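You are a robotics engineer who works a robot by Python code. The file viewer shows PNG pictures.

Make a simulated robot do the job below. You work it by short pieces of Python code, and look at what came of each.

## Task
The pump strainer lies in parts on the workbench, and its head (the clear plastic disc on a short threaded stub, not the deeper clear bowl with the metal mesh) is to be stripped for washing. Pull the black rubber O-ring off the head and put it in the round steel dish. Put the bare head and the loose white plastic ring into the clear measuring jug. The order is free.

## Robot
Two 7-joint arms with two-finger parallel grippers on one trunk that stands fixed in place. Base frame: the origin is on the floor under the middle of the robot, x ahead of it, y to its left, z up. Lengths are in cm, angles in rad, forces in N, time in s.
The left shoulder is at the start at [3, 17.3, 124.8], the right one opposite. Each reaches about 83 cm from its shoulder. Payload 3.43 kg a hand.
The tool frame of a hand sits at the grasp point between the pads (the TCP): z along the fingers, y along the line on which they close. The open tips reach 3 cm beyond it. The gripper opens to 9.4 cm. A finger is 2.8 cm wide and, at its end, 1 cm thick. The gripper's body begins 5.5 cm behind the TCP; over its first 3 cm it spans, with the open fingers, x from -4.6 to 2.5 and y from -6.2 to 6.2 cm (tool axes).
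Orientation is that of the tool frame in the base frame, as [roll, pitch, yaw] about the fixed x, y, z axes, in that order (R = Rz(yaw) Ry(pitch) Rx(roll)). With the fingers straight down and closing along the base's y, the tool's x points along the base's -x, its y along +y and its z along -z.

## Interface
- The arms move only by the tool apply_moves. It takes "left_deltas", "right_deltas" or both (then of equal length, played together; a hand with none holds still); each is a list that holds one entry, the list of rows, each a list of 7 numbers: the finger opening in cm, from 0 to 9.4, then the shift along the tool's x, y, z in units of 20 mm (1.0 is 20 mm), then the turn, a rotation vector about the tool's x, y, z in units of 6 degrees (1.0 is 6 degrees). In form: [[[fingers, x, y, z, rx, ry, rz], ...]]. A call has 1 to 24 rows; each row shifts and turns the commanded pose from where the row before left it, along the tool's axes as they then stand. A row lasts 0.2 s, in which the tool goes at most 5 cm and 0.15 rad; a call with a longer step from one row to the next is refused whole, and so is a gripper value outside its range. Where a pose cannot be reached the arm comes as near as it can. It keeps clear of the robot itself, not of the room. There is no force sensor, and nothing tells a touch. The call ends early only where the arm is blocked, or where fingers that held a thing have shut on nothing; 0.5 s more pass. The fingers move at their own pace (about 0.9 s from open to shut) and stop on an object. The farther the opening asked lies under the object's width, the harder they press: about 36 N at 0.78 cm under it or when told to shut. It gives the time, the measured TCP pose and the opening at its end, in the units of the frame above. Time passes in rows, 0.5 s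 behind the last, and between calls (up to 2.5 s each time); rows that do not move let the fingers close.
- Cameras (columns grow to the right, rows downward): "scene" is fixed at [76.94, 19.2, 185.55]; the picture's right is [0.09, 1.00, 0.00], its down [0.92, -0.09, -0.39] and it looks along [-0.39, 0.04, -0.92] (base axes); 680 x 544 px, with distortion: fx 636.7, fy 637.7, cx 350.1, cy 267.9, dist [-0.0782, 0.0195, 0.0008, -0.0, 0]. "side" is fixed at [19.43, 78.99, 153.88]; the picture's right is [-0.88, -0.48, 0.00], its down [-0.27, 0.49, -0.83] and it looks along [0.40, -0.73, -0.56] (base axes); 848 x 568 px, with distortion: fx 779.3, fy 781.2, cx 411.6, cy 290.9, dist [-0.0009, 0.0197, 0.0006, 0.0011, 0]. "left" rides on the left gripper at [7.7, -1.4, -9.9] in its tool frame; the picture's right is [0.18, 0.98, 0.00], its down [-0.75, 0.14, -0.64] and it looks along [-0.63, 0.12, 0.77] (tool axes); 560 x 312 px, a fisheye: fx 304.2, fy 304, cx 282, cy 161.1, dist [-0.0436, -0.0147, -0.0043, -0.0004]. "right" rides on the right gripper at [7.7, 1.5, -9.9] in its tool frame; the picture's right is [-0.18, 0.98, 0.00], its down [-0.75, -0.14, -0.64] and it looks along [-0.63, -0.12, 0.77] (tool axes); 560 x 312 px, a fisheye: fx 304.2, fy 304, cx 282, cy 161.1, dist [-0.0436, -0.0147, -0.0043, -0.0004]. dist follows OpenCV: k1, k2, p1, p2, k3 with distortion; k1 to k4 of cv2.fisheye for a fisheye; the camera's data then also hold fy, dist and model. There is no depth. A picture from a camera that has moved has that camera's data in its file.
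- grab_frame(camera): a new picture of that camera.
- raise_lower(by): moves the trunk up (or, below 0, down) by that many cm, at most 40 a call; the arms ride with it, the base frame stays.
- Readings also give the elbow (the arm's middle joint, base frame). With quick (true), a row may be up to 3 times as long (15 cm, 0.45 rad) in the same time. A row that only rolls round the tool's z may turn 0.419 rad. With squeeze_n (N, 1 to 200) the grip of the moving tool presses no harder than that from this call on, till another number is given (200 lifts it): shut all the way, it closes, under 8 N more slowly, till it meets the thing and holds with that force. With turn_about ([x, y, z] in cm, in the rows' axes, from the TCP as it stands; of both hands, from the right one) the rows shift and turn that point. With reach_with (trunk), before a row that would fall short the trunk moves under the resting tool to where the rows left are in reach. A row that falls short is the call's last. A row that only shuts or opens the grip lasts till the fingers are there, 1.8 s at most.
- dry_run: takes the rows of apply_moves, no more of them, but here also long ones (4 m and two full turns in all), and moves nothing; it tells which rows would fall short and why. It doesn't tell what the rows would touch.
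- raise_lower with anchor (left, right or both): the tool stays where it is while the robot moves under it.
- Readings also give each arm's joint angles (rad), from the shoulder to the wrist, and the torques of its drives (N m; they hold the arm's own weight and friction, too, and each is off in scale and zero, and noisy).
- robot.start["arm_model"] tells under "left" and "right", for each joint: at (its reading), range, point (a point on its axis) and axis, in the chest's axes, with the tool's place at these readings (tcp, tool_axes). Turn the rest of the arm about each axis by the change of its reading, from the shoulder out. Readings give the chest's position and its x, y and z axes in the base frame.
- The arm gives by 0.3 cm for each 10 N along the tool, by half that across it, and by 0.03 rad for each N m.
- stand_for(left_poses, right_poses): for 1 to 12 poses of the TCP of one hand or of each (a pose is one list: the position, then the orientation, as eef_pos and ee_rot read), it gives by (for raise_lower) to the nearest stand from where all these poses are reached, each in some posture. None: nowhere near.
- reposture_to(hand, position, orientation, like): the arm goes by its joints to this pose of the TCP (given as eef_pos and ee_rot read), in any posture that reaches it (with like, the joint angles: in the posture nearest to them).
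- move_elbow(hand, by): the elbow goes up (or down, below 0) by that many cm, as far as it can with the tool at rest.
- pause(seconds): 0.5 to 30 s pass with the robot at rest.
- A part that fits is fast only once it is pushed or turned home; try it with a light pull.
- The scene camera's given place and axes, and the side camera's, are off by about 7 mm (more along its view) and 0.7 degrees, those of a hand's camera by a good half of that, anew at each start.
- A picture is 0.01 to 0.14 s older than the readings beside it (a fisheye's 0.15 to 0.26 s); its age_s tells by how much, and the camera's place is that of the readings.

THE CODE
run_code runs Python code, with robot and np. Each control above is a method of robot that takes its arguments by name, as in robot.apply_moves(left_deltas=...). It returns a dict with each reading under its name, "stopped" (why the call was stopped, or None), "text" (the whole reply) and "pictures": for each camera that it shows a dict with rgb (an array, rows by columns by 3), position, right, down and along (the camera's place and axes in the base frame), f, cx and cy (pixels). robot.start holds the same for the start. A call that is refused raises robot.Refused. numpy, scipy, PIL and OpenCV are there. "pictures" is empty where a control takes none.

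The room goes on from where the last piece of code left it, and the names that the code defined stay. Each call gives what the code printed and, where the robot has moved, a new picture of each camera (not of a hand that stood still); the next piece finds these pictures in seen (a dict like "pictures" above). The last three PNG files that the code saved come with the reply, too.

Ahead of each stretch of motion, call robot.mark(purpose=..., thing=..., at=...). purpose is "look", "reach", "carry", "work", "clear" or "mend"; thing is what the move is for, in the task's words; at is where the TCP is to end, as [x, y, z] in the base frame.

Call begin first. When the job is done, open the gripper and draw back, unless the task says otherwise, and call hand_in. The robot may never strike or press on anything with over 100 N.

Request:
begin()

```text
The code runs in /workdir/runs/start0.
time: 0.0
left_eef_pos: [35.01, 31.68, 135.7]
left_ee_rot: [3.141, 0.0, -3.14]
left_width: 9.39
left_joint angles: [0.12, -0.042, 0.035, 1.662, -0.349, 1.494, -0.063]
left_joint torques: [-2.85, -6.61, 2.1, -6.05, 0.05, 0.01, -0.04]
left_elbow: [5.17, 28.62, 155.09]
right_eef_pos: [42.94, -0.56, 132.7]
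right_ee_rot: [3.141, 0.0, -3.14]
right_width: 9.41
right_joint angles: [-0.967, 0.539, -0.604, 1.415, -0.024, 1.412, 0.415]
right_joint torques: [-3.93, -9.35, 0.47, -6.12, 0.03, 0.01, 0.0]
right_elbow: [15.75, -12.99, 154.48]
trunk travel left (down, up): [-36.5, 4.5]
chest position: [-0.02, 0.06, 124.69]
chest axes: [[1.0, 0.0, 0.0], [0.0, 1.0, 0.0], [0.0, 0.0, 1.0]]
at 0 s; pictures: scene, right, left, side
```

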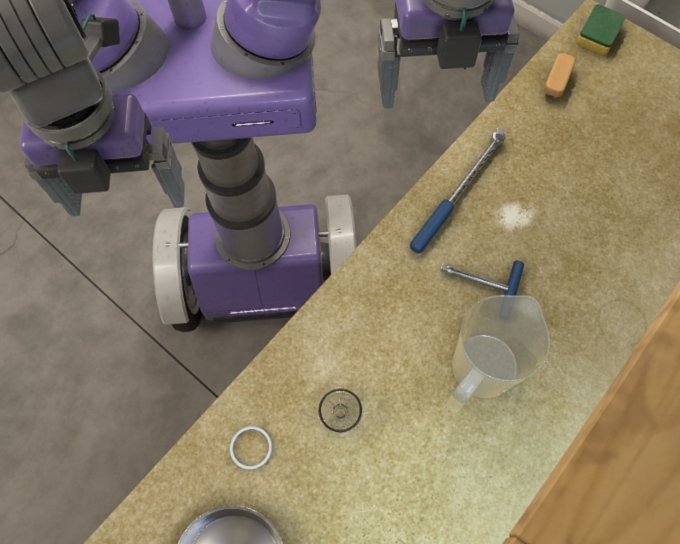

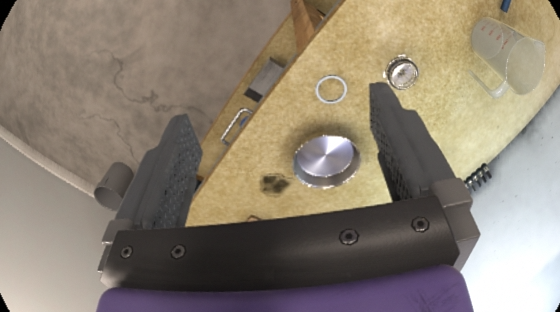

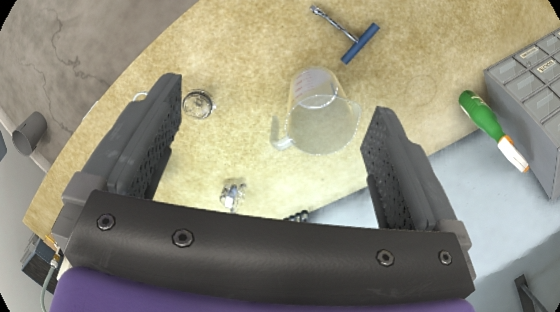

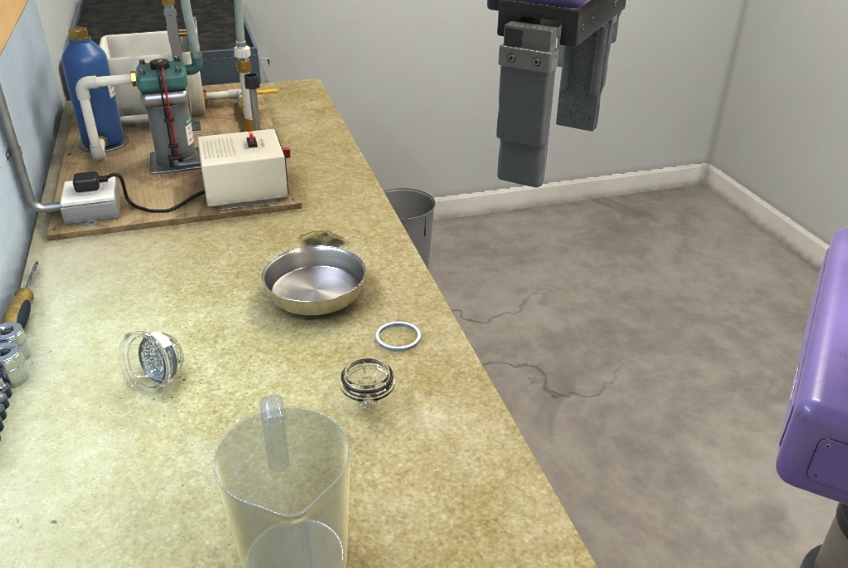

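```python
import cv2, json
from PIL import Image
from scipy.spatial.transform import Rotation as Rot
st=robot.start
print(st.keys())
for k,v in st['pictures'].items():
    print(k,{a:(b if a!='rgb' else b.shape) for a,b in v.items()})
print(st['arm_model'])
def crop(p,box,s,name):
    im=Image.fromarray(np.asarray(p['rgb']).astype(np.uint8)).crop(box)
    im=im.resize((im.width*s,im.height*s),Image.BICUBIC); im.save(name)
P=st['pictures']
crop(P['side'],(310,310,440,430),8,'a.png')
crop(P['scene'],(300,370,385,450),10,'b.png')
crop(P['right'],(360,35,440,110),10,'c.png')
```

```text
dict_keys(['stopped', 'text', 'time', 'left_eef_pos', 'left_ee_rot', 'left_width', 'left_joint angles', 'left_joint torques', 'left_elbow', 'right_eef_pos', 'right_ee_rot', 'right_width', 'right_joint angles', 'right_joint torques', 'right_elbow', 'trunk travel left (down, up)', 'chest position', 'chest axes', 'pictures', 'arm_model'])
scene {'position': array([ 76.94,  19.2 , 185.55]), 'right': array([0.0933, 0.9956, 0.    ]), 'down': array([ 0.9157, -0.0858, -0.3926]), 'along': array([-0.3909,  0.0366, -0.9197]), 'f': 636.7, 'cx': 350.1, 'cy': 267.9, 'fy': 637.7, 'dist': array([-0.0782,  0.0195,  0.0008, -0.    ,  0.    ]), 'model': 'radial', 'age_s': 0.025, 'rgb': (544, 680, 3)}
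right {'position': array([ 35.2 ,   0.89, 142.54]), 'right': array([1.828e-01, 9.831e-01, 9.000e-04]), 'down': array([ 0.7529, -0.1406,  0.6429]), 'along': array([ 0.6322, -0.1168, -0.766 ]), 'f': 304.2, 'cx': 282.0, 'cy': 161.1, 'fy': 304.0, 'dist': array([-0.0436, -0.0147, -0.0043, -0.0004]), 'model': 'fisheye', 'age_s': 0.188, 'rgb': (312, 560, 3)}
left {'position': array([ 27.31,  30.2 , 145.76]), 'right': array([-1.842e-01,  9.829e-01, -7.000e-04]), 'down': array([0.7532, 0.1416, 0.6423]), 'along': array([ 0.6314,  0.1178, -0.7664]), 'f': 304.2, 'cx': 282.0, 'cy': 161.1, 'fy': 304.0, 'dist': array([-0.0436, -0.0147, -0.0043, -0.0004]), 'model': 'fisheye', 'age_s': 0.177, 'rgb': (312, 560, 3)}
side {'position': array([ 19.43,  78.99, 153.88]), 'right': array([-0.8758, -0.4827,  0.    ]), 'down': array([-0.269 ,  0.488 , -0.8303]), 'along': array([ 0.4008, -0.7272, -0.5573]), 'f': 779.3, 'cx': 411.6, 'cy': 290.9, 'fy': 781.2, 'dist': array([-0.0009,  0.0197,  0.0006,  0.0011,  0.    ]), 'model': 'radial', 'age_s': 0.015, 'rgb': (568, 848, 3)}
{'left': {'at': [0.12113, -0.04119, 0.03526, 1.66225, -0.34837, 1.49435, -0.06353], 'range': [[-2.25147, 2.25147], [-1.46608, 2.05949], [-2.56563, 2.56563], [0.03491, 2.56563], [-2.86234, 2.86234], [-2.00713, 2.00713], [-3.00197, 3.00197]], 'point': [[3.0, 11.92, -14.85], [3.0, 17.34, 0.0], [2.6, 20.61, 9.1], [5.21, 28.57, 30.35], [14.87, 30.4, 32.95], [35.0, 31.68, 31.4], [35.0, 31.68, 24.4]], 'axis': [[0.0, 0.3429, 0.9394], [-0.1207, 0.9325, -0.3404], [0.0409, -0.3379, -0.9403], [-0.0857, 0.9364, -0.3403], [-0.9951, -0.0633, 0.0765], [-0.0635, 0.998, 0.0], [0.0, 0.0, 1.0]], 'slides': [False, False, False, False, False, False, False], 'tcp': [35.0, 31.68, 10.9], 'tool_axes': [[-1.0, 0.0, 0.0], [0.0, 1.0, 0.0], [0.0, 0.0, -1.0]]},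 'right': {'at': [-0.96761, 0.53913, -0.60458, 1.41564, -0.02426, 1.41232, 0.41539], 'range': [[-2.25147, 2.25147], [-1.46608, 2.05949], [-2.56563, 2.56563], [0.03491, 2.56563], [-2.86234, 2.86234], [-2.00713, 2.00713], [-3.00197, 3.00197]], 'point': [[3.0, -11.92, -14.85], [3.0, -17.34, 0.0], [5.82, -16.35, 9.2], [15.47, -12.65, 29.57], [24.62, -8.7, 31.58], [42.9, -0.62, 28.4], [42.9, -0.62, 21.4]], 'axis': [[0.0, 0.3429, -0.9394], [-0.8235, 0.5329, 0.1945], [0.2912, 0.1029, 0.9511], [-0.4008, 0.9158, 0.0237], [0.9032, 0.3994, -0.1573], [-0.4045, 0.9146, -0.0003], [0.0007, -0.0001, -1.0]], 'slides': [False, False, False, False, False, False, False], 'tcp': [42.91, -0.62, 7.89], 'tool_axes': [[-1.0, -0.001, -0.0007], [-0.001, 1.0, -0.0001], [0.0007, -0.0001, -1.0]]}}
at 0 s; pictures: a.png, b.png, c.png
```

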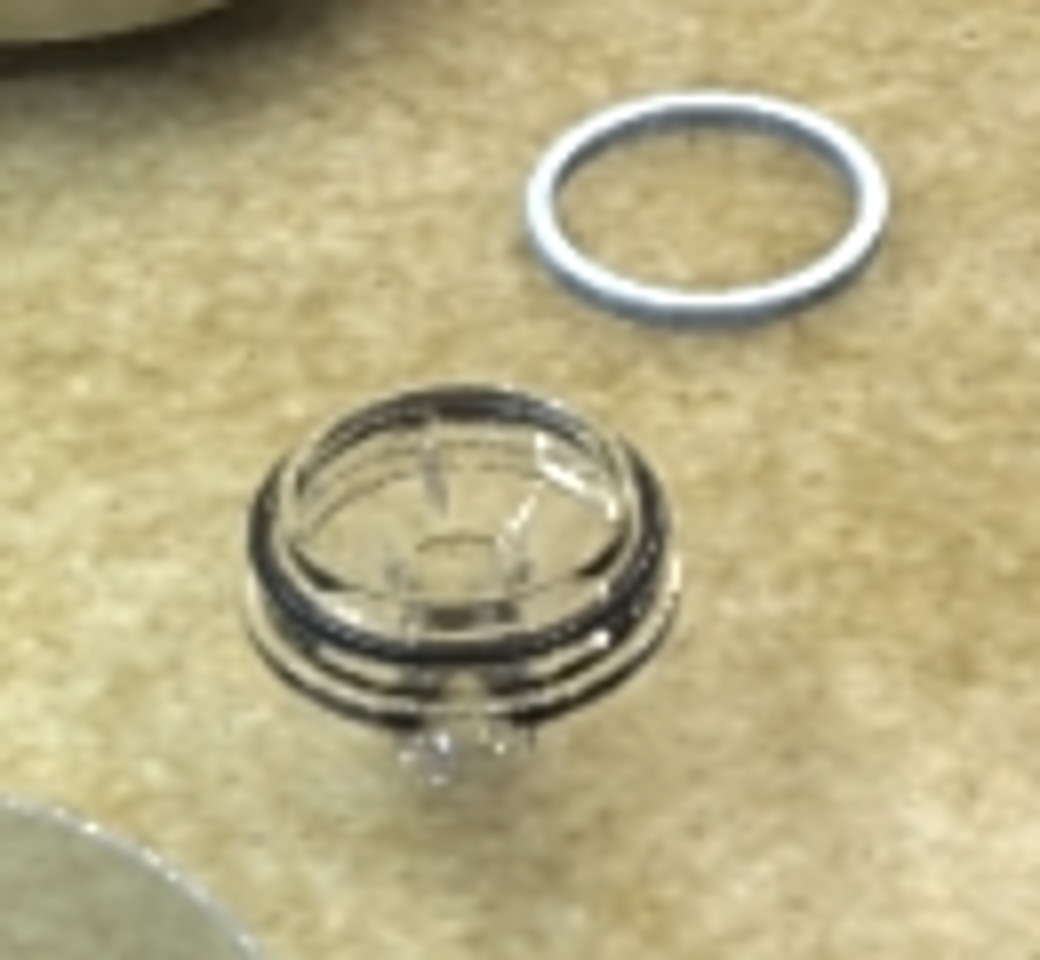

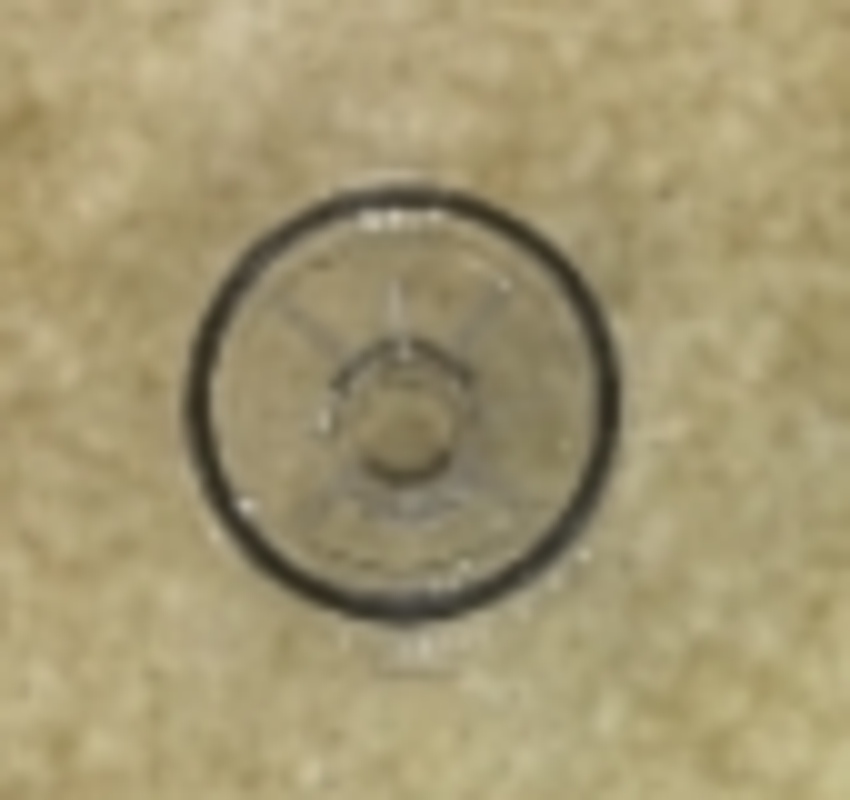

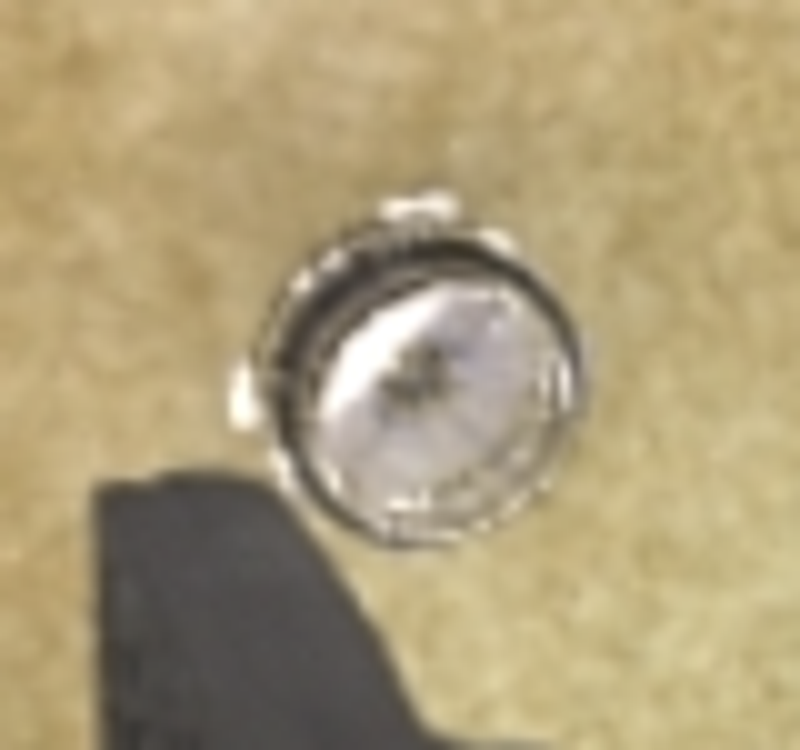

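```python
def Kof(p): return np.array([[p['f'],0,p['cx']],[0,p['fy'],p['cy']],[0,0,1.]])
def Rof(p): return np.array([p['right'],p['down'],p['along']],float)
def ray(p,u,v):
    pt=np.array([[[u,v]]],float)
    if p['model']=='fisheye': n=cv2.fisheye.undistortPoints(pt,Kof(p),np.array(p['dist'],float))
    else: n=cv2.undistortPoints(pt,Kof(p),np.array(p['dist'],float))
    d=Rof(p).T@np.array([n[0,0,0],n[0,0,1],1]); return np.array(p['position'],float),d/np.linalg.norm(d)
def proj(p,X):
    X=np.atleast_2d(np.array(X,float)); c=(X-p['position'])@Rof(p).T
    if p['model']=='fisheye': r,_=cv2.fisheye.projectPoints(c.reshape(-1,1,3),np.zeros(3),np.zeros(3),Kof(p),np.array(p['dist'],float))
    else: r,_=cv2.projectPoints(c.reshape(-1,1,3),np.zeros(3),np.zeros(3),Kof(p),np.array(p['dist'],float))
    return r.reshape(-1,2)
def tri(rays):
    A=np.zeros((3,3));b=np.zeros(3)
    for o,d in rays:
        M=np.eye(3)-np.outer(d,d);A+=M;b+=M@o
    X=np.linalg.solve(A,b)
    return X,[round(float(np.linalg.norm(np.cross(X-o,d))),2) for o,d in rays]
def onz(p,u,v,z):
    o,d=ray(p,u,v); return o+d*(z-o[2])/d[2]
np.set_printoptions(precision=3,suppress=True)
print('oring',tri([ray(P['scene'],339.8,410),ray(P['side'],367,377),ray(P['right'],402,74),ray(P['left'],199,104)]))
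print('white',tri([ray(P['scene'],251,447.5),ray(P['side'],398,335.5),ray(P['right'],331,89)]))
crop(P['left'],(170,75,230,135),14,'c.png')
crop(P['side'],(100,310,210,410),8,'a.png')
crop(P['scene'],(210,410,295,490),10,'b.png')
```

```text
oring (array([59.236, 18.965, 93.068]), [0.58, 0.56, 0.15, 0.22])
white (array([62.81 ,  5.47 , 89.135]), [0.56, 0.65, 0.12])
at 0 s; pictures: c.png, a.png, b.png
```

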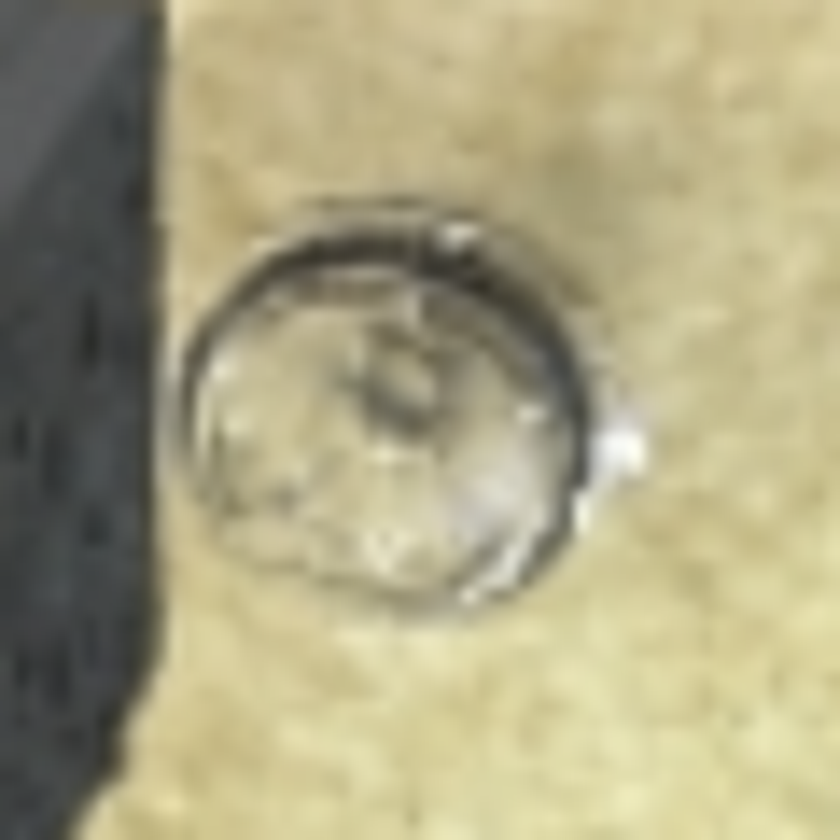

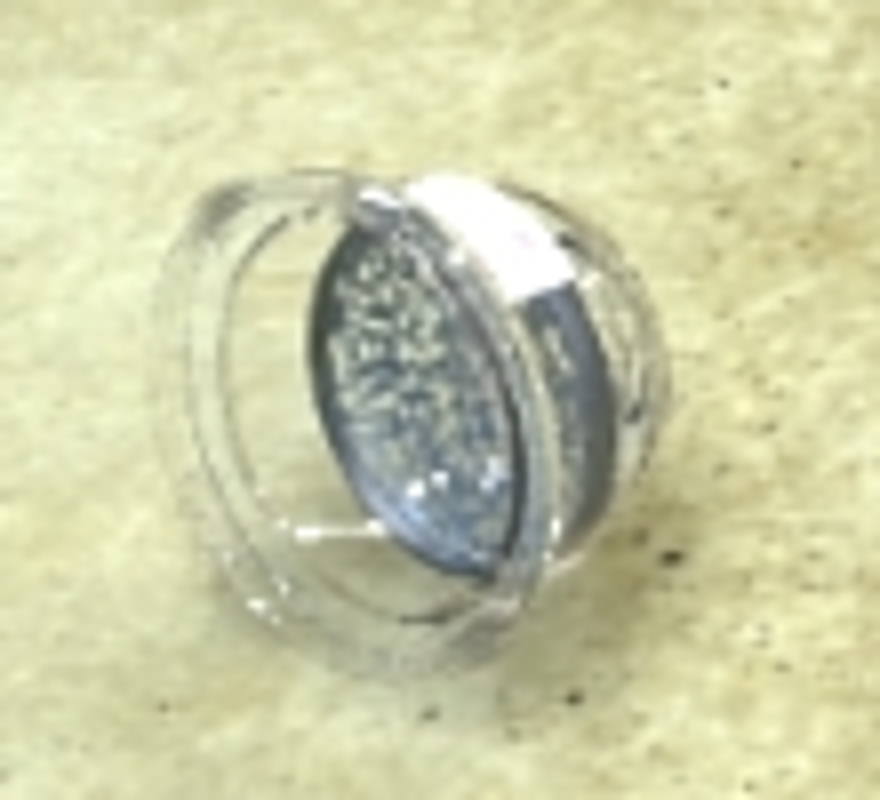

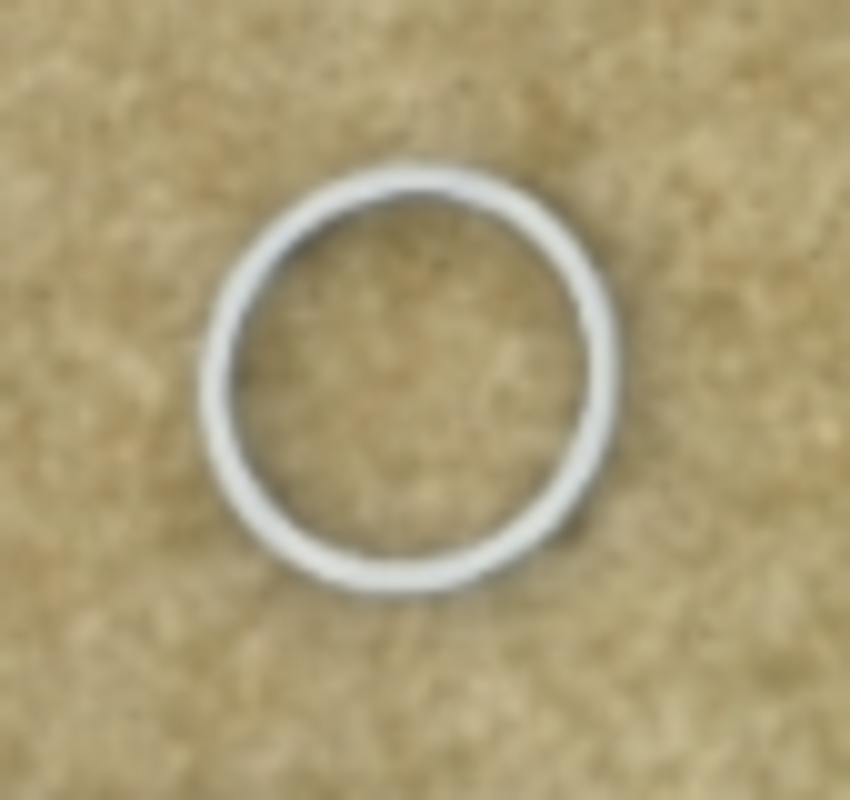

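```python
crop(P['scene'],(420,260,580,420),6,'a.png')
crop(P['side'],(190,380,390,568),5,'b.png')
crop(P['left'],(0,0,560,312),3,'c.png')
for u,v in [(85,541),(218,398),(330,277),(440,160),(584,0)]: print('edge',onz(P['scene'],u,v,88.8))
for u,v in [(596,567),(480,362),(320,80)]: print('edge side',onz(P['side'],u,v,88.8))
for u,v in [(0,340),(40,215)]: print('wall side',onz(P['side'],u,v,88.8))
```

```text
edge [ 74.418 -18.595  88.8  ]
edge [55.423  0.932 88.8  ]
edge [37.126 19.612 88.8  ]
edge [16.453 41.015 88.8  ]
edge [-19.768  76.997  88.8  ]
edge side [27.017 27.784 88.8  ]
edge side [50.23   4.417 88.8  ]
edge side [132.113 -77.8    88.8  ]
wall side [109.859  31.827  88.8  ]
wall side [134.834   4.643  88.8  ]
at 0 s; pictures: a.png, b.png, c.png
```

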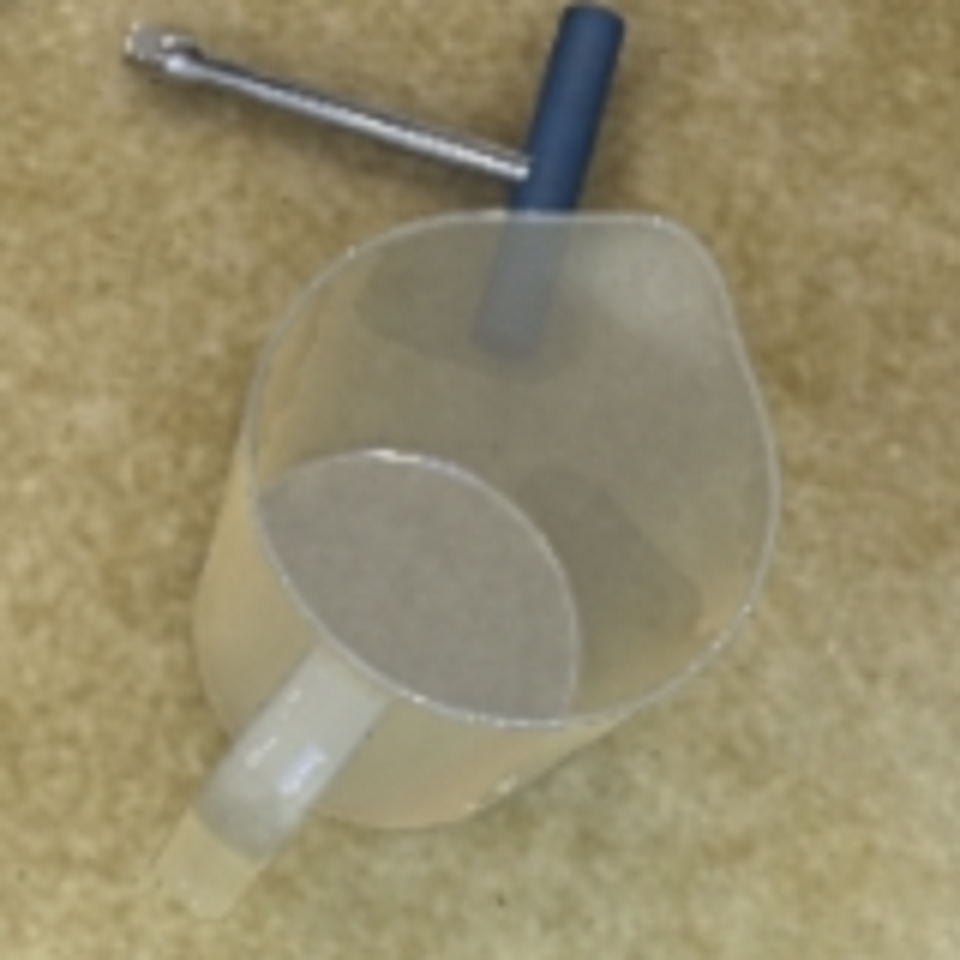

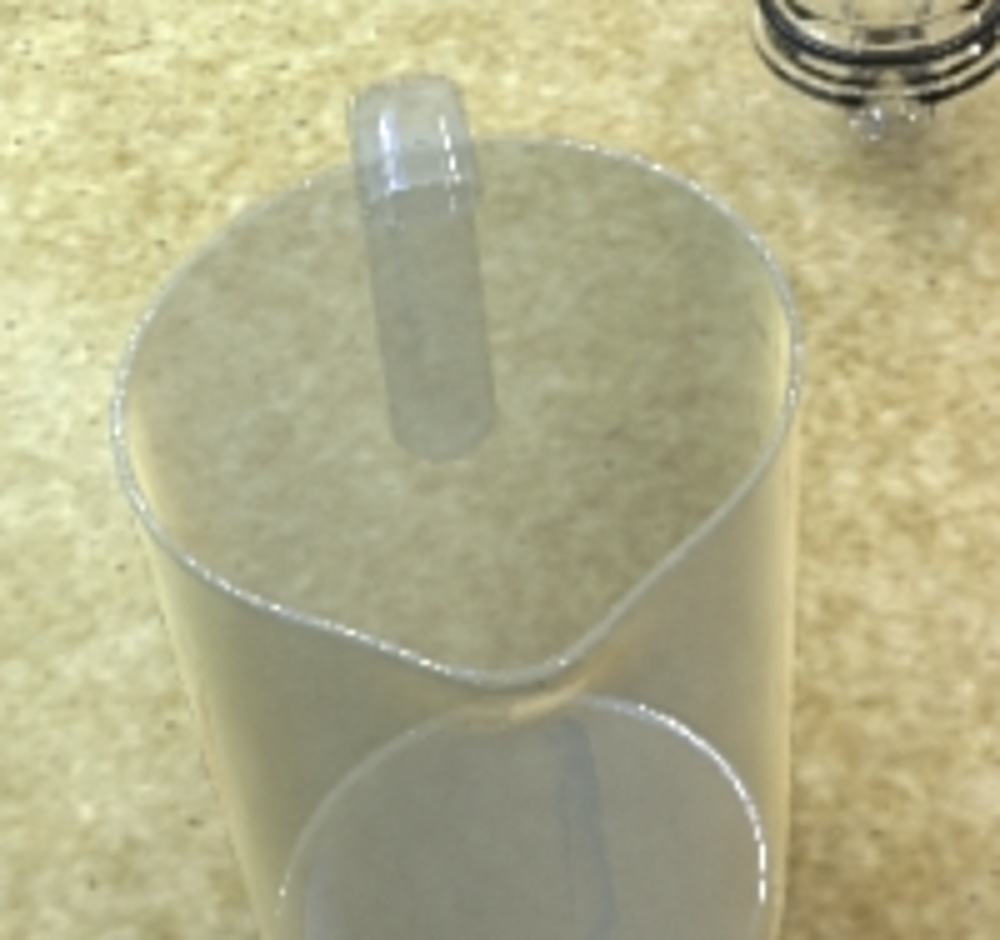

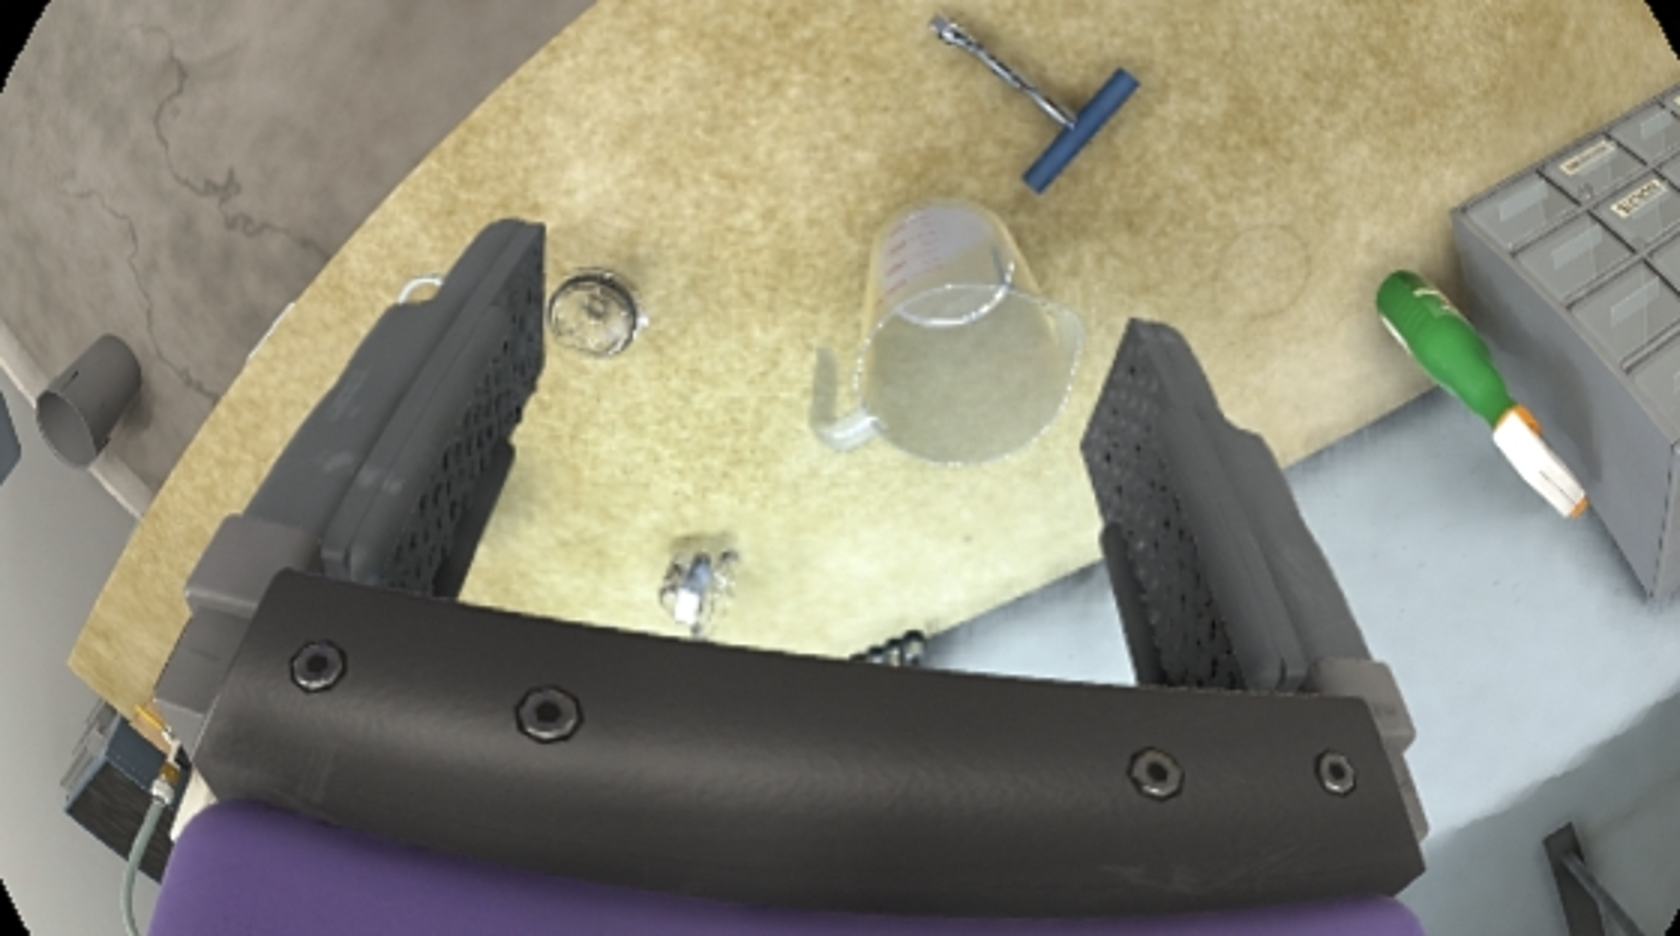

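```python
def ortho(p,z,x0,x1,y0,y1,res):
    xs=np.arange(x0,x1,res);ys=np.arange(y0,y1,res)
    X,Y=np.meshgrid(xs,ys,indexing='ij')
    pts=np.stack([X.ravel(),Y.ravel(),np.full(X.size,z)],1)
    uv=proj(p,pts).reshape(len(xs),len(ys),2).astype(np.float32)
    front=((pts-p['position'])@np.array(p['along'])).reshape(X.shape)>1
    uv[~front]=-100
    return cv2.remap(np.asarray(p['rgb']).astype(np.uint8),uv[...,0],uv[...,1],cv2.INTER_CUBIC)
O={k:ortho(P[k],88.8,20,110,-25,75,0.15) for k in P}
Image.fromarray(np.vstack([np.hstack([O['scene'],O['side']]),np.hstack([O['left'],O['right']])])).save('a.png')
```

```text
at 0 s; pictures: a.png
```

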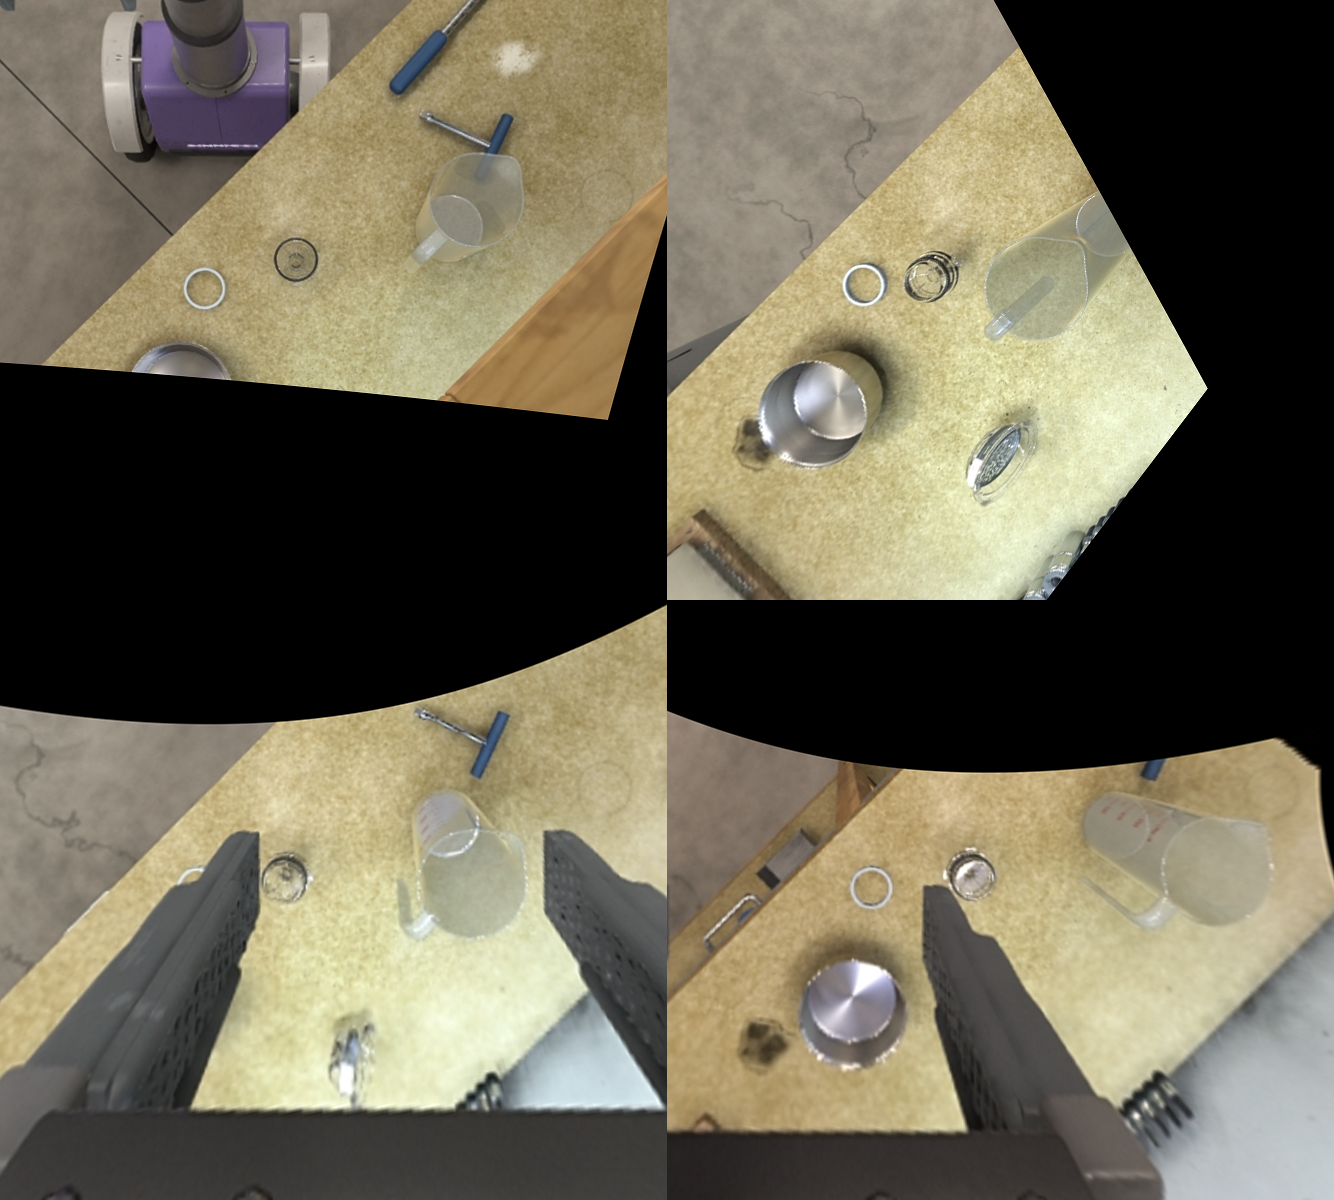

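```python
from scipy.optimize import least_squares
CAMS=['scene','side','left','right']
corr={k:np.zeros(6) for k in CAMS}
def fix(p,name,c=None):
    c=corr[name] if c is None else c
    R=Rof(p); u,_,vt=np.linalg.svd(R); R=u@vt
    R2=Rot.from_rotvec(c[3:]).as_matrix()@R
    q=dict(p); q['position']=np.array(p['position'])+R.T@c[:3]; q['right'],q['down'],q['along']=R2
    return q
def hp(im,s1=1.2,s2=6):
    g=cv2.cvtColor(im,cv2.COLOR_RGB2GRAY).astype(np.float32)
    return cv2.GaussianBlur(g,(0,0),s1)-cv2.GaussianBlur(g,(0,0),s2)
def tmask(im):
    h=cv2.cvtColor(cv2.GaussianBlur(im,(0,0),1),cv2.COLOR_RGB2HSV)
    return ((h[...,0]>15)&(h[...,0]<40)&(h[...,1]>45)&(h[...,2]>90)).astype(np.uint8)
def match(pa,na,pb,nb,z,box,res=0.15,hw=18,sr=14,thr=0.55,step=18,s1=1.2):
    qa,qb=fix(pa,na),fix(pb,nb)
    A=ortho(qa,z,*box,res);B=ortho(qb,z,*box,res)
    ma,mb=tmask(A),tmask(B);a,b=hp(A,s1),hp(B,s1);out=[]
    m=hw+sr+2
    for i in range(m,a.shape[0]-m,step):
        for j in range(m,a.shape[1]-m,step):
            e=hw+6
            if ma[i-e:i+e+1,j-e:j+e+1].mean()<0.995 or mb[i-e:i+e+1,j-e:j+e+1].mean()<0.995: continue
            r=cv2.matchTemplate(b[i-hw-sr:i+hw+sr+1,j-hw-sr:j+hw+sr+1],a[i-hw:i+hw+1,j-hw:j+hw+1],cv2.TM_CCOEFF_NORMED)
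            k=np.unravel_index(r.argmax(),r.shape)
            if r[k]<thr or min(k)==0 or max(k)==2*sr: continue
            def sub(l,c,rr): return 0.5*(l-rr)/(l-2*c+rr)
            di=k[0]-sr+sub(r[k[0]-1,k[1]],r[k],r[k[0]+1,k[1]]);dj=k[1]-sr+sub(r[k[0],k[1]-1],r[k],r[k[0],k[1]+1])
            Xa=[box[0]+i*res,box[2]+j*res,z];Xb=[box[0]+(i+di)*res,box[2]+(j+dj)*res,z]
            out.append(np.r_[proj(qa,Xa)[0],proj(qb,Xb)[0],r[k],di*res,dj*res])
    return np.array(out)
def rays(p,uv):
    pt=np.array(uv,float).reshape(-1,1,2)
    if p['model']=='fisheye': n=cv2.fisheye.undistortPoints(pt,Kof(p),np.array(p['dist'],float))
    else: n=cv2.undistortPoints(pt,Kof(p),np.array(p['dist'],float))
    d=np.c_[n.reshape(-1,2),np.ones(len(pt))]@Rof(p); return d/np.linalg.norm(d,axis=1)[:,None]
def onzs(p,uv,z):
    d=rays(p,uv);o=np.array(p['position']);return o+d*((z-o[2])/d[:,2])[:,None]
PAIRS=[]
import itertools
for a,b in itertools.combinations(CAMS,2):
    M=match(P[a],a,P[b],b,88.8,(10,120,-30,85),thr=0.5)
    print(a,b,len(M),np.median(M[:,4:],0) if len(M) else None, M[:,5:].std(0) if len(M) else None)
    if len(M): PAIRS.append((P[a],a,P[b],b,M))
def bundle(PAIRS,z0=88.8,sig=0.06):
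    sg={'scene':[.5,.5,.9,.008,.008,.008],'side':[.5,.5,.9,.008,.008,.008],'left':[.25,.25,.4,.0045,.0045,.0045],'right':[.25,.25,.4,.0045,.0045,.0045]}
    def f(x):
        c={k:x[6*i:6*i+6] for i,k in enumerate(CAMS)};z=x[24];r=[]
        for pa,a,pb,b,M in PAIRS:
            d=((onzs(fix(pa,a,c[a]),M[:,:2],z)-onzs(fix(pb,b,c[b]),M[:,2:4],z))[:,:2]/sig).ravel()
            r.append(np.sign(d)*np.sqrt(2*np.log1p(d*d/2)))
        for k in CAMS: r.append(c[k]/sg[k])
        return np.concatenate(r)
    s=least_squares(f,np.r_[np.concatenate([corr[k] for k in CAMS]),z0],x_scale=np.r_[np.tile([1,1,1,.01,.01,.01],4),1])
    sd=np.sqrt(np.diag(np.linalg.inv(s.jac.T@s.jac)))
    for i,k in enumerate(CAMS): corr[k]=s.x[6*i:6*i+6]; print(k,corr[k],sd[6*i:6*i+6])
    print('z',s.x[24],sd[24],'rms',np.sqrt(np.mean(s.fun**2)))
    return s.x[24]
ZT=bundle(PAIRS,sig=0.3);ZT=bundle(PAIRS,ZT)
```

```text
scene side 47 [ 0.981 -0.9   -0.864] [0.019 0.075]
scene left 113 [ 0.956 -0.884 -0.569] [0.37  0.227]
scene right 53 [ 0.926 -0.461 -0.257] [0.262 0.195]
side left 54 [0.932 0.302 0.147] [0.221 0.102]
side right 40 [0.919 0.459 0.567] [0.061 0.042]
left right 31 [0.96  0.241 0.408] [0.203 0.168]
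scene [-0.447 -0.056  0.342 -0.008  0.001  0.007] [0.344 0.392 0.469 0.004 0.004 0.003]
side [-0.116 -0.061  0.056 -0.003  0.003  0.003] [0.321 0.344 0.504 0.002 0.003 0.002]
left [ 0.138 -0.005  0.551  0.002  0.002 -0.003] [0.203 0.2   0.252 0.003 0.003 0.003]
right [-0.073  0.043 -0.499  0.003 -0.001  0.003] [0.219 0.202 0.266 0.003 0.003 0.002]
z 89.59062293361006 0.46798126484951835 rms 0.2039630214576655
scene [-0.495  0.169  0.574 -0.011  0.001  0.007] [0.225 0.289 0.428 0.002 0.002 0.002]
side [ 0.049 -0.095  0.316 -0.004  0.004  0.003] [0.257 0.26  0.442 0.001 0.002 0.001]
left [ 0.136  0.026  0.529  0.002  0.003 -0.002] [0.186 0.171 0.234 0.001 0.002 0.002]
right [-0.027  0.019 -0.605  0.004 -0.001  0.003] [0.209 0.174 0.239 0.001 0.002 0.002]
z 89.84813554283696 0.43029729598161814 rms 0.3970574250715152
at 0 s; pictures: none, as the robot has not moved
```

```python
Q={k:fix(P[k],k) for k in P}
print('oring',tri([ray(Q['scene'],339.8,410),ray(Q['side'],367,376.5),ray(Q['right'],402,74),ray(Q['left'],197.5,104.5)]))
print('white',tri([ray(Q['scene'],250.5,447.3),ray(Q['side'],398,335),ray(Q['right'],331,89)]))
def circ(c,r,n=360):
    t=np.linspace(0,2*np.pi,n,endpoint=False);return np.c_[c[0]+r*np.cos(t),c[1]+r*np.sin(t),np.full(n,c[2])]
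def fitc(obs,x0):
    def f(x):
        return np.concatenate([np.linalg.norm(onzs(p,uv,x[2])[:,:2]-x[:2],axis=1)-x[3] for p,uv in obs])
    s=least_squares(f,x0);return s.x,np.abs(s.fun).max()
def uc(pts,x0,y0,s): return (np.array(pts,float)+0.5)/s-0.5+[x0,y0]
JUG=fitc([(Q['scene'],uc([(250,450),(290,590),(400,692),(530,725),(700,665),(775,490),(350,255)],420,260,6)),
 (Q['side'],uc([(118,420),(160,300),(540,140),(700,195),(797,350),(765,460),(170,545)],190,380,5)),
 (Q['left'],uc([(858,380),(880,320),(960,285),(960,462),(900,445),(1040,430)],0,0,3))],[53,42,105,5.5]);print('jug rim',JUG)
print('jug base',fitc([(Q['scene'],uc([(270,490),(385,455),(520,510),(578,640),(195,630),(390,828)],420,260,6)),(Q['side'],uc([(280,900),(340,790),(600,697),(720,760),(765,870)],190,380,5))],[53,42,90,5]))
crop(P['side'],(250,230,380,330),7,'a.png');crop(P['right'],(280,120,375,200),9,'b.png');crop(P['right'],(0,0,560,312),3,'c.png')
```

```text
oring (array([58.858, 18.934, 94.059]), [0.01, 0.08, 0.07, 0.15])
white (array([62.405,  5.546, 90.218]), [0.03, 0.02, 0.02])
jug rim (array([ 53.183,  41.526, 104.22 ,   5.847]), np.float64(0.19459058891922787))
jug base (array([53.272, 41.58 , 89.989,  4.858]), np.float64(0.1724078108315492))
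at 0 s; pictures: a.png, b.png, c.png
```

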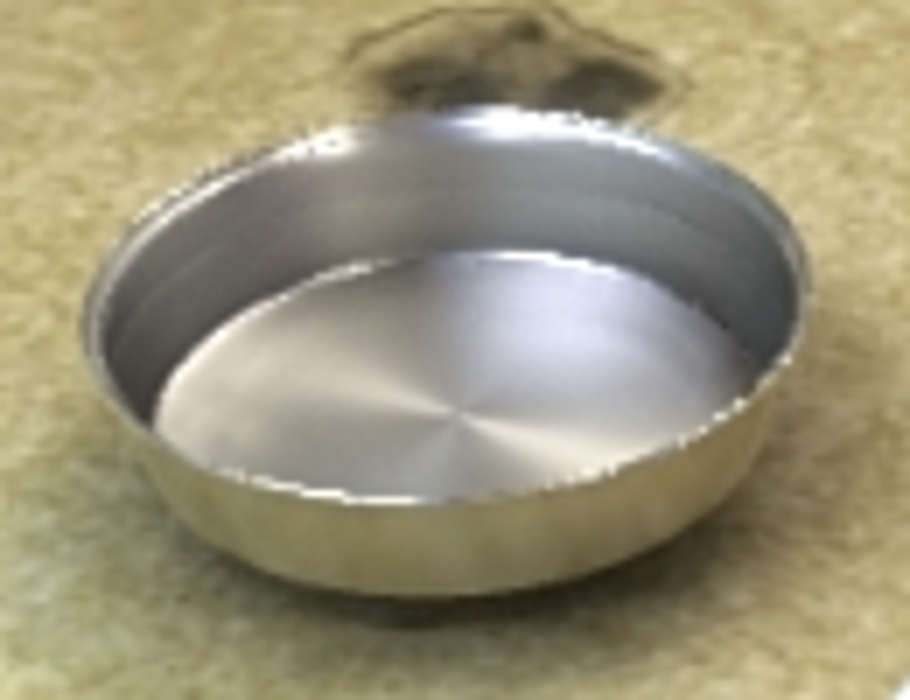

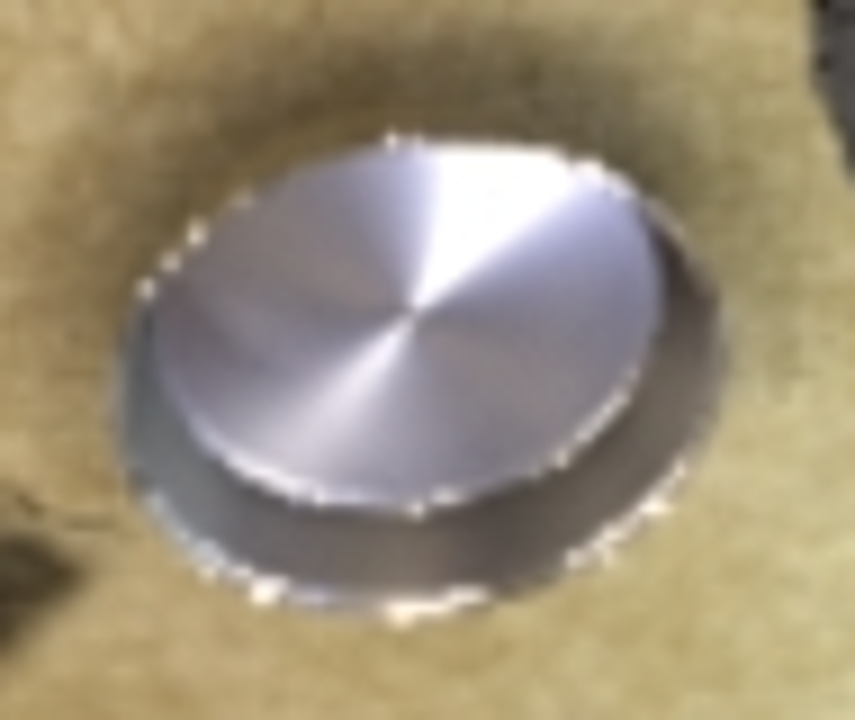

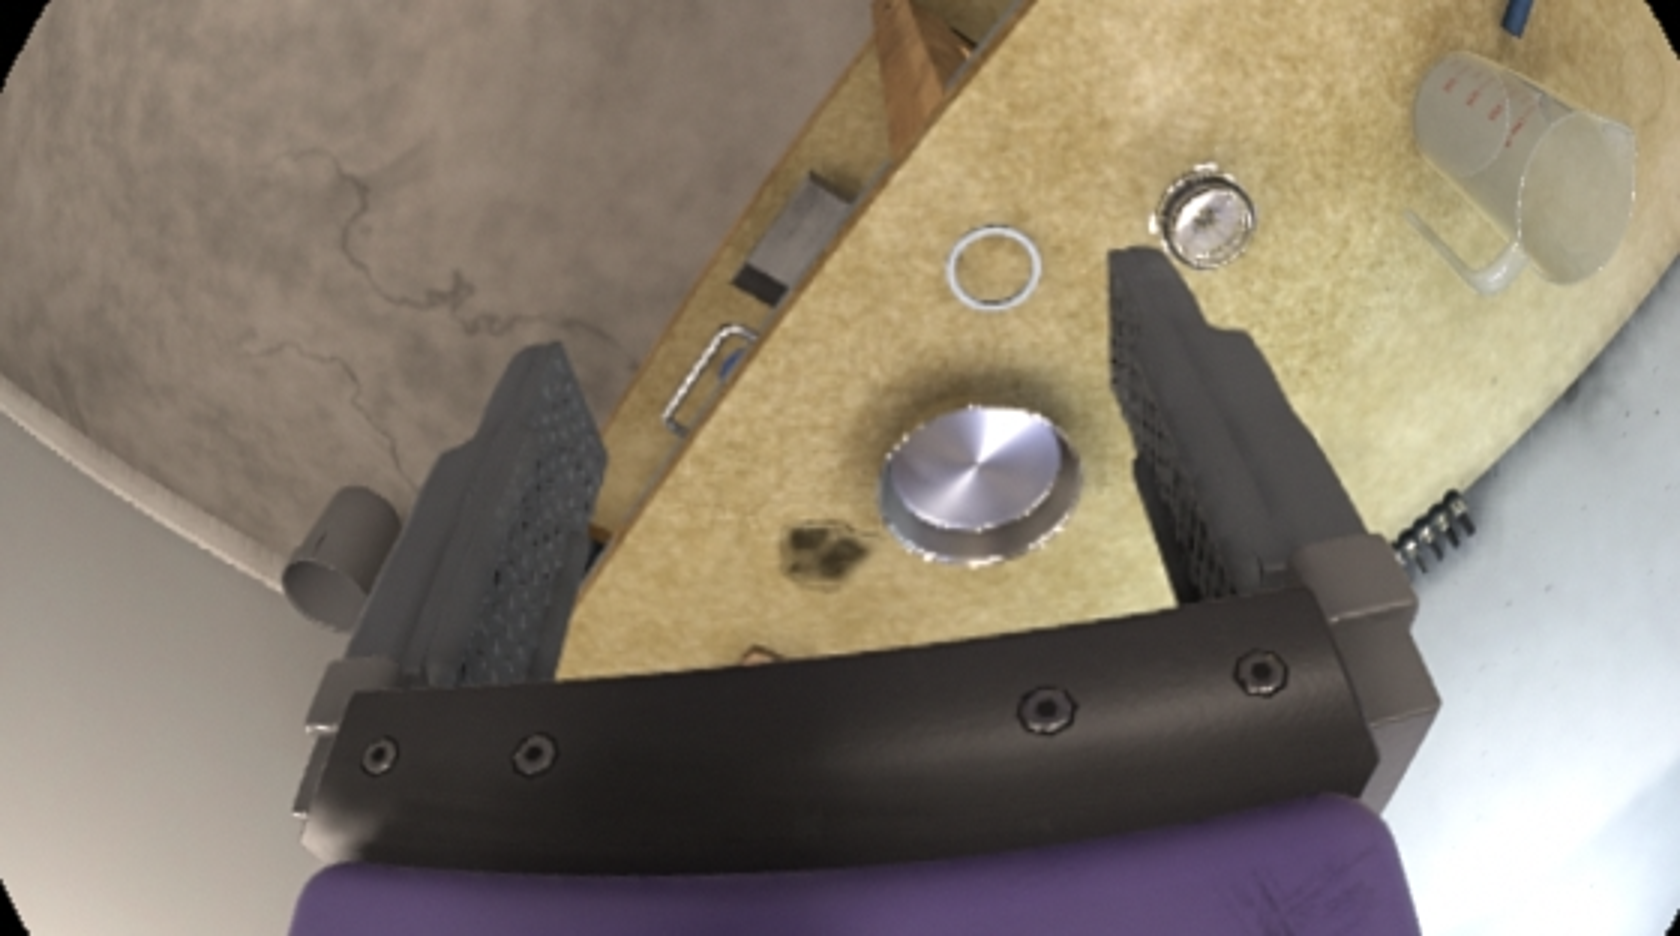

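```python
print('dish floor',tri([ray(Q['side'],*uc([(455,415)],250,230,7)[0]),ray(Q['right'],*uc([(413,315)],280,120,9)[0])]))
DISH=fitc([(Q['side'],uc([(88,330),(200,180),(480,107),(700,160),(808,290),(740,405),(400,500),(220,470)],250,230,7)),
(Q['right'],uc([(118,400),(195,235),(400,140),(590,168),(727,360),(655,505),(400,612),(210,565)],280,120,9))],[78,2,94,7]);print(DISH)
print('white outer',fitc([(Q['scene'],uc([(200,385),(415,165),(620,370),(400,595)],210,410,10)),(Q['side'],uc([(527,205),(889,200),(710,92),(710,309)],310,310,8))],[62,5,90,3]))
print('white inner',fitc([(Q['scene'],uc([(230,385),(415,193),(590,370),(400,563)],210,410,10)),(Q['side'],uc([(553,205),(862,200),(710,107),(710,294)],310,310,8))],[62,5,90,3]))
print('oring mid',fitc([(Q['scene'],uc([(196,400),(400,197),(608,400),(400,611),(255,545),(550,255),(255,258),(548,552)],300,370,10)),(Q['side'],uc([(262,535),(657,530),(455,650),(320,615),(600,612)],310,310,8))],[58,19,94,3]))
AM=st['arm_model']
def fk(h,q,full=False):
    m=AM[h];R=np.eye(3);t=np.zeros(3);pts=[];axs=[]
    for i in range(7):
        a=np.array(m['axis'][i]);a=a/np.linalg.norm(a);p=np.array(m['point'][i])
        pts.append(R@p+t);axs.append(R@a)
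        Ri=Rot.from_rotvec(a*(q[i]-m['at'][i])).as_matrix()
        t=t+R@(p-Ri@p);R=R@Ri
    X=R@np.array(m['tcp'])+t;Rt=R@np.array(m['tool_axes']).T
    return (X,Rt,np.array(pts),np.array(axs)) if full else (X,Rt)
def ik(h,X,R,q0,cz=124.69,w=0.02):
    rg=np.array(AM[h]['range']);X=np.array(X)-[0,0.06,cz];q0=np.clip(q0,rg[:,0]+.03,rg[:,1]-.03)
    def f(q):
        x,r=fk(h,q);return np.r_[x-X,20*Rot.from_matrix(R.T@r).as_rotvec(),w*(q-q0)]
    s=least_squares(f,q0,bounds=(rg[:,0]+.02,rg[:,1]-.02));return s.x,np.linalg.norm(s.fun[:6])
R0=np.diag([-1.,1,-1])
def Rz(d): return Rot.from_euler('z',d,degrees=True).as_matrix()
def Ry(d): return Rot.from_euler('y',d,degrees=True).as_matrix()
def Rx(d): return Rot.from_euler('x',d,degrees=True).as_matrix()
def ori(az,tilt,roll=0): return Rz(az)@Ry(-tilt)@R0@Rz(roll)
def eul(R): return Rot.from_matrix(R).as_euler('xyz')
print(ori(33,15))
def pose6(X,R): return [float(v) for v in np.r_[X,eul(R)]]
print(robot.stand_for(left_poses=[pose6([62.4,5.5,93],ori(0,0)),pose6([53.2,41.5,100],ori(0,0))])['text'])
print(robot.stand_for(right_poses=[pose6(np.array([58.86,18.93,93.8])-3*ori(33,15)[:,2],ori(33,15)),pose6([76,2,96],ori(14,50))])['text'])
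```

```text
dish floor (array([77.934,  2.828, 91.107]), [0.05, 0.05])
(array([77.894,  2.759, 94.05 ,  7.386]), np.float64(0.27335864030104595))
white outer (array([62.419,  5.537, 90.332,  3.064]), np.float64(0.04296424690907186))
white inner (array([62.41 ,  5.546, 90.33 ,  2.63 ]), np.float64(0.034599252713132245))
oring mid (array([58.864, 18.927, 94.464,  2.933]), np.float64(0.052945705083971895))
[[-0.81  -0.545  0.217]
 [-0.526  0.839  0.141]
 [-0.259  0.    -0.966]]
by: None
by: None
at 0 s; pictures: scene, side
```

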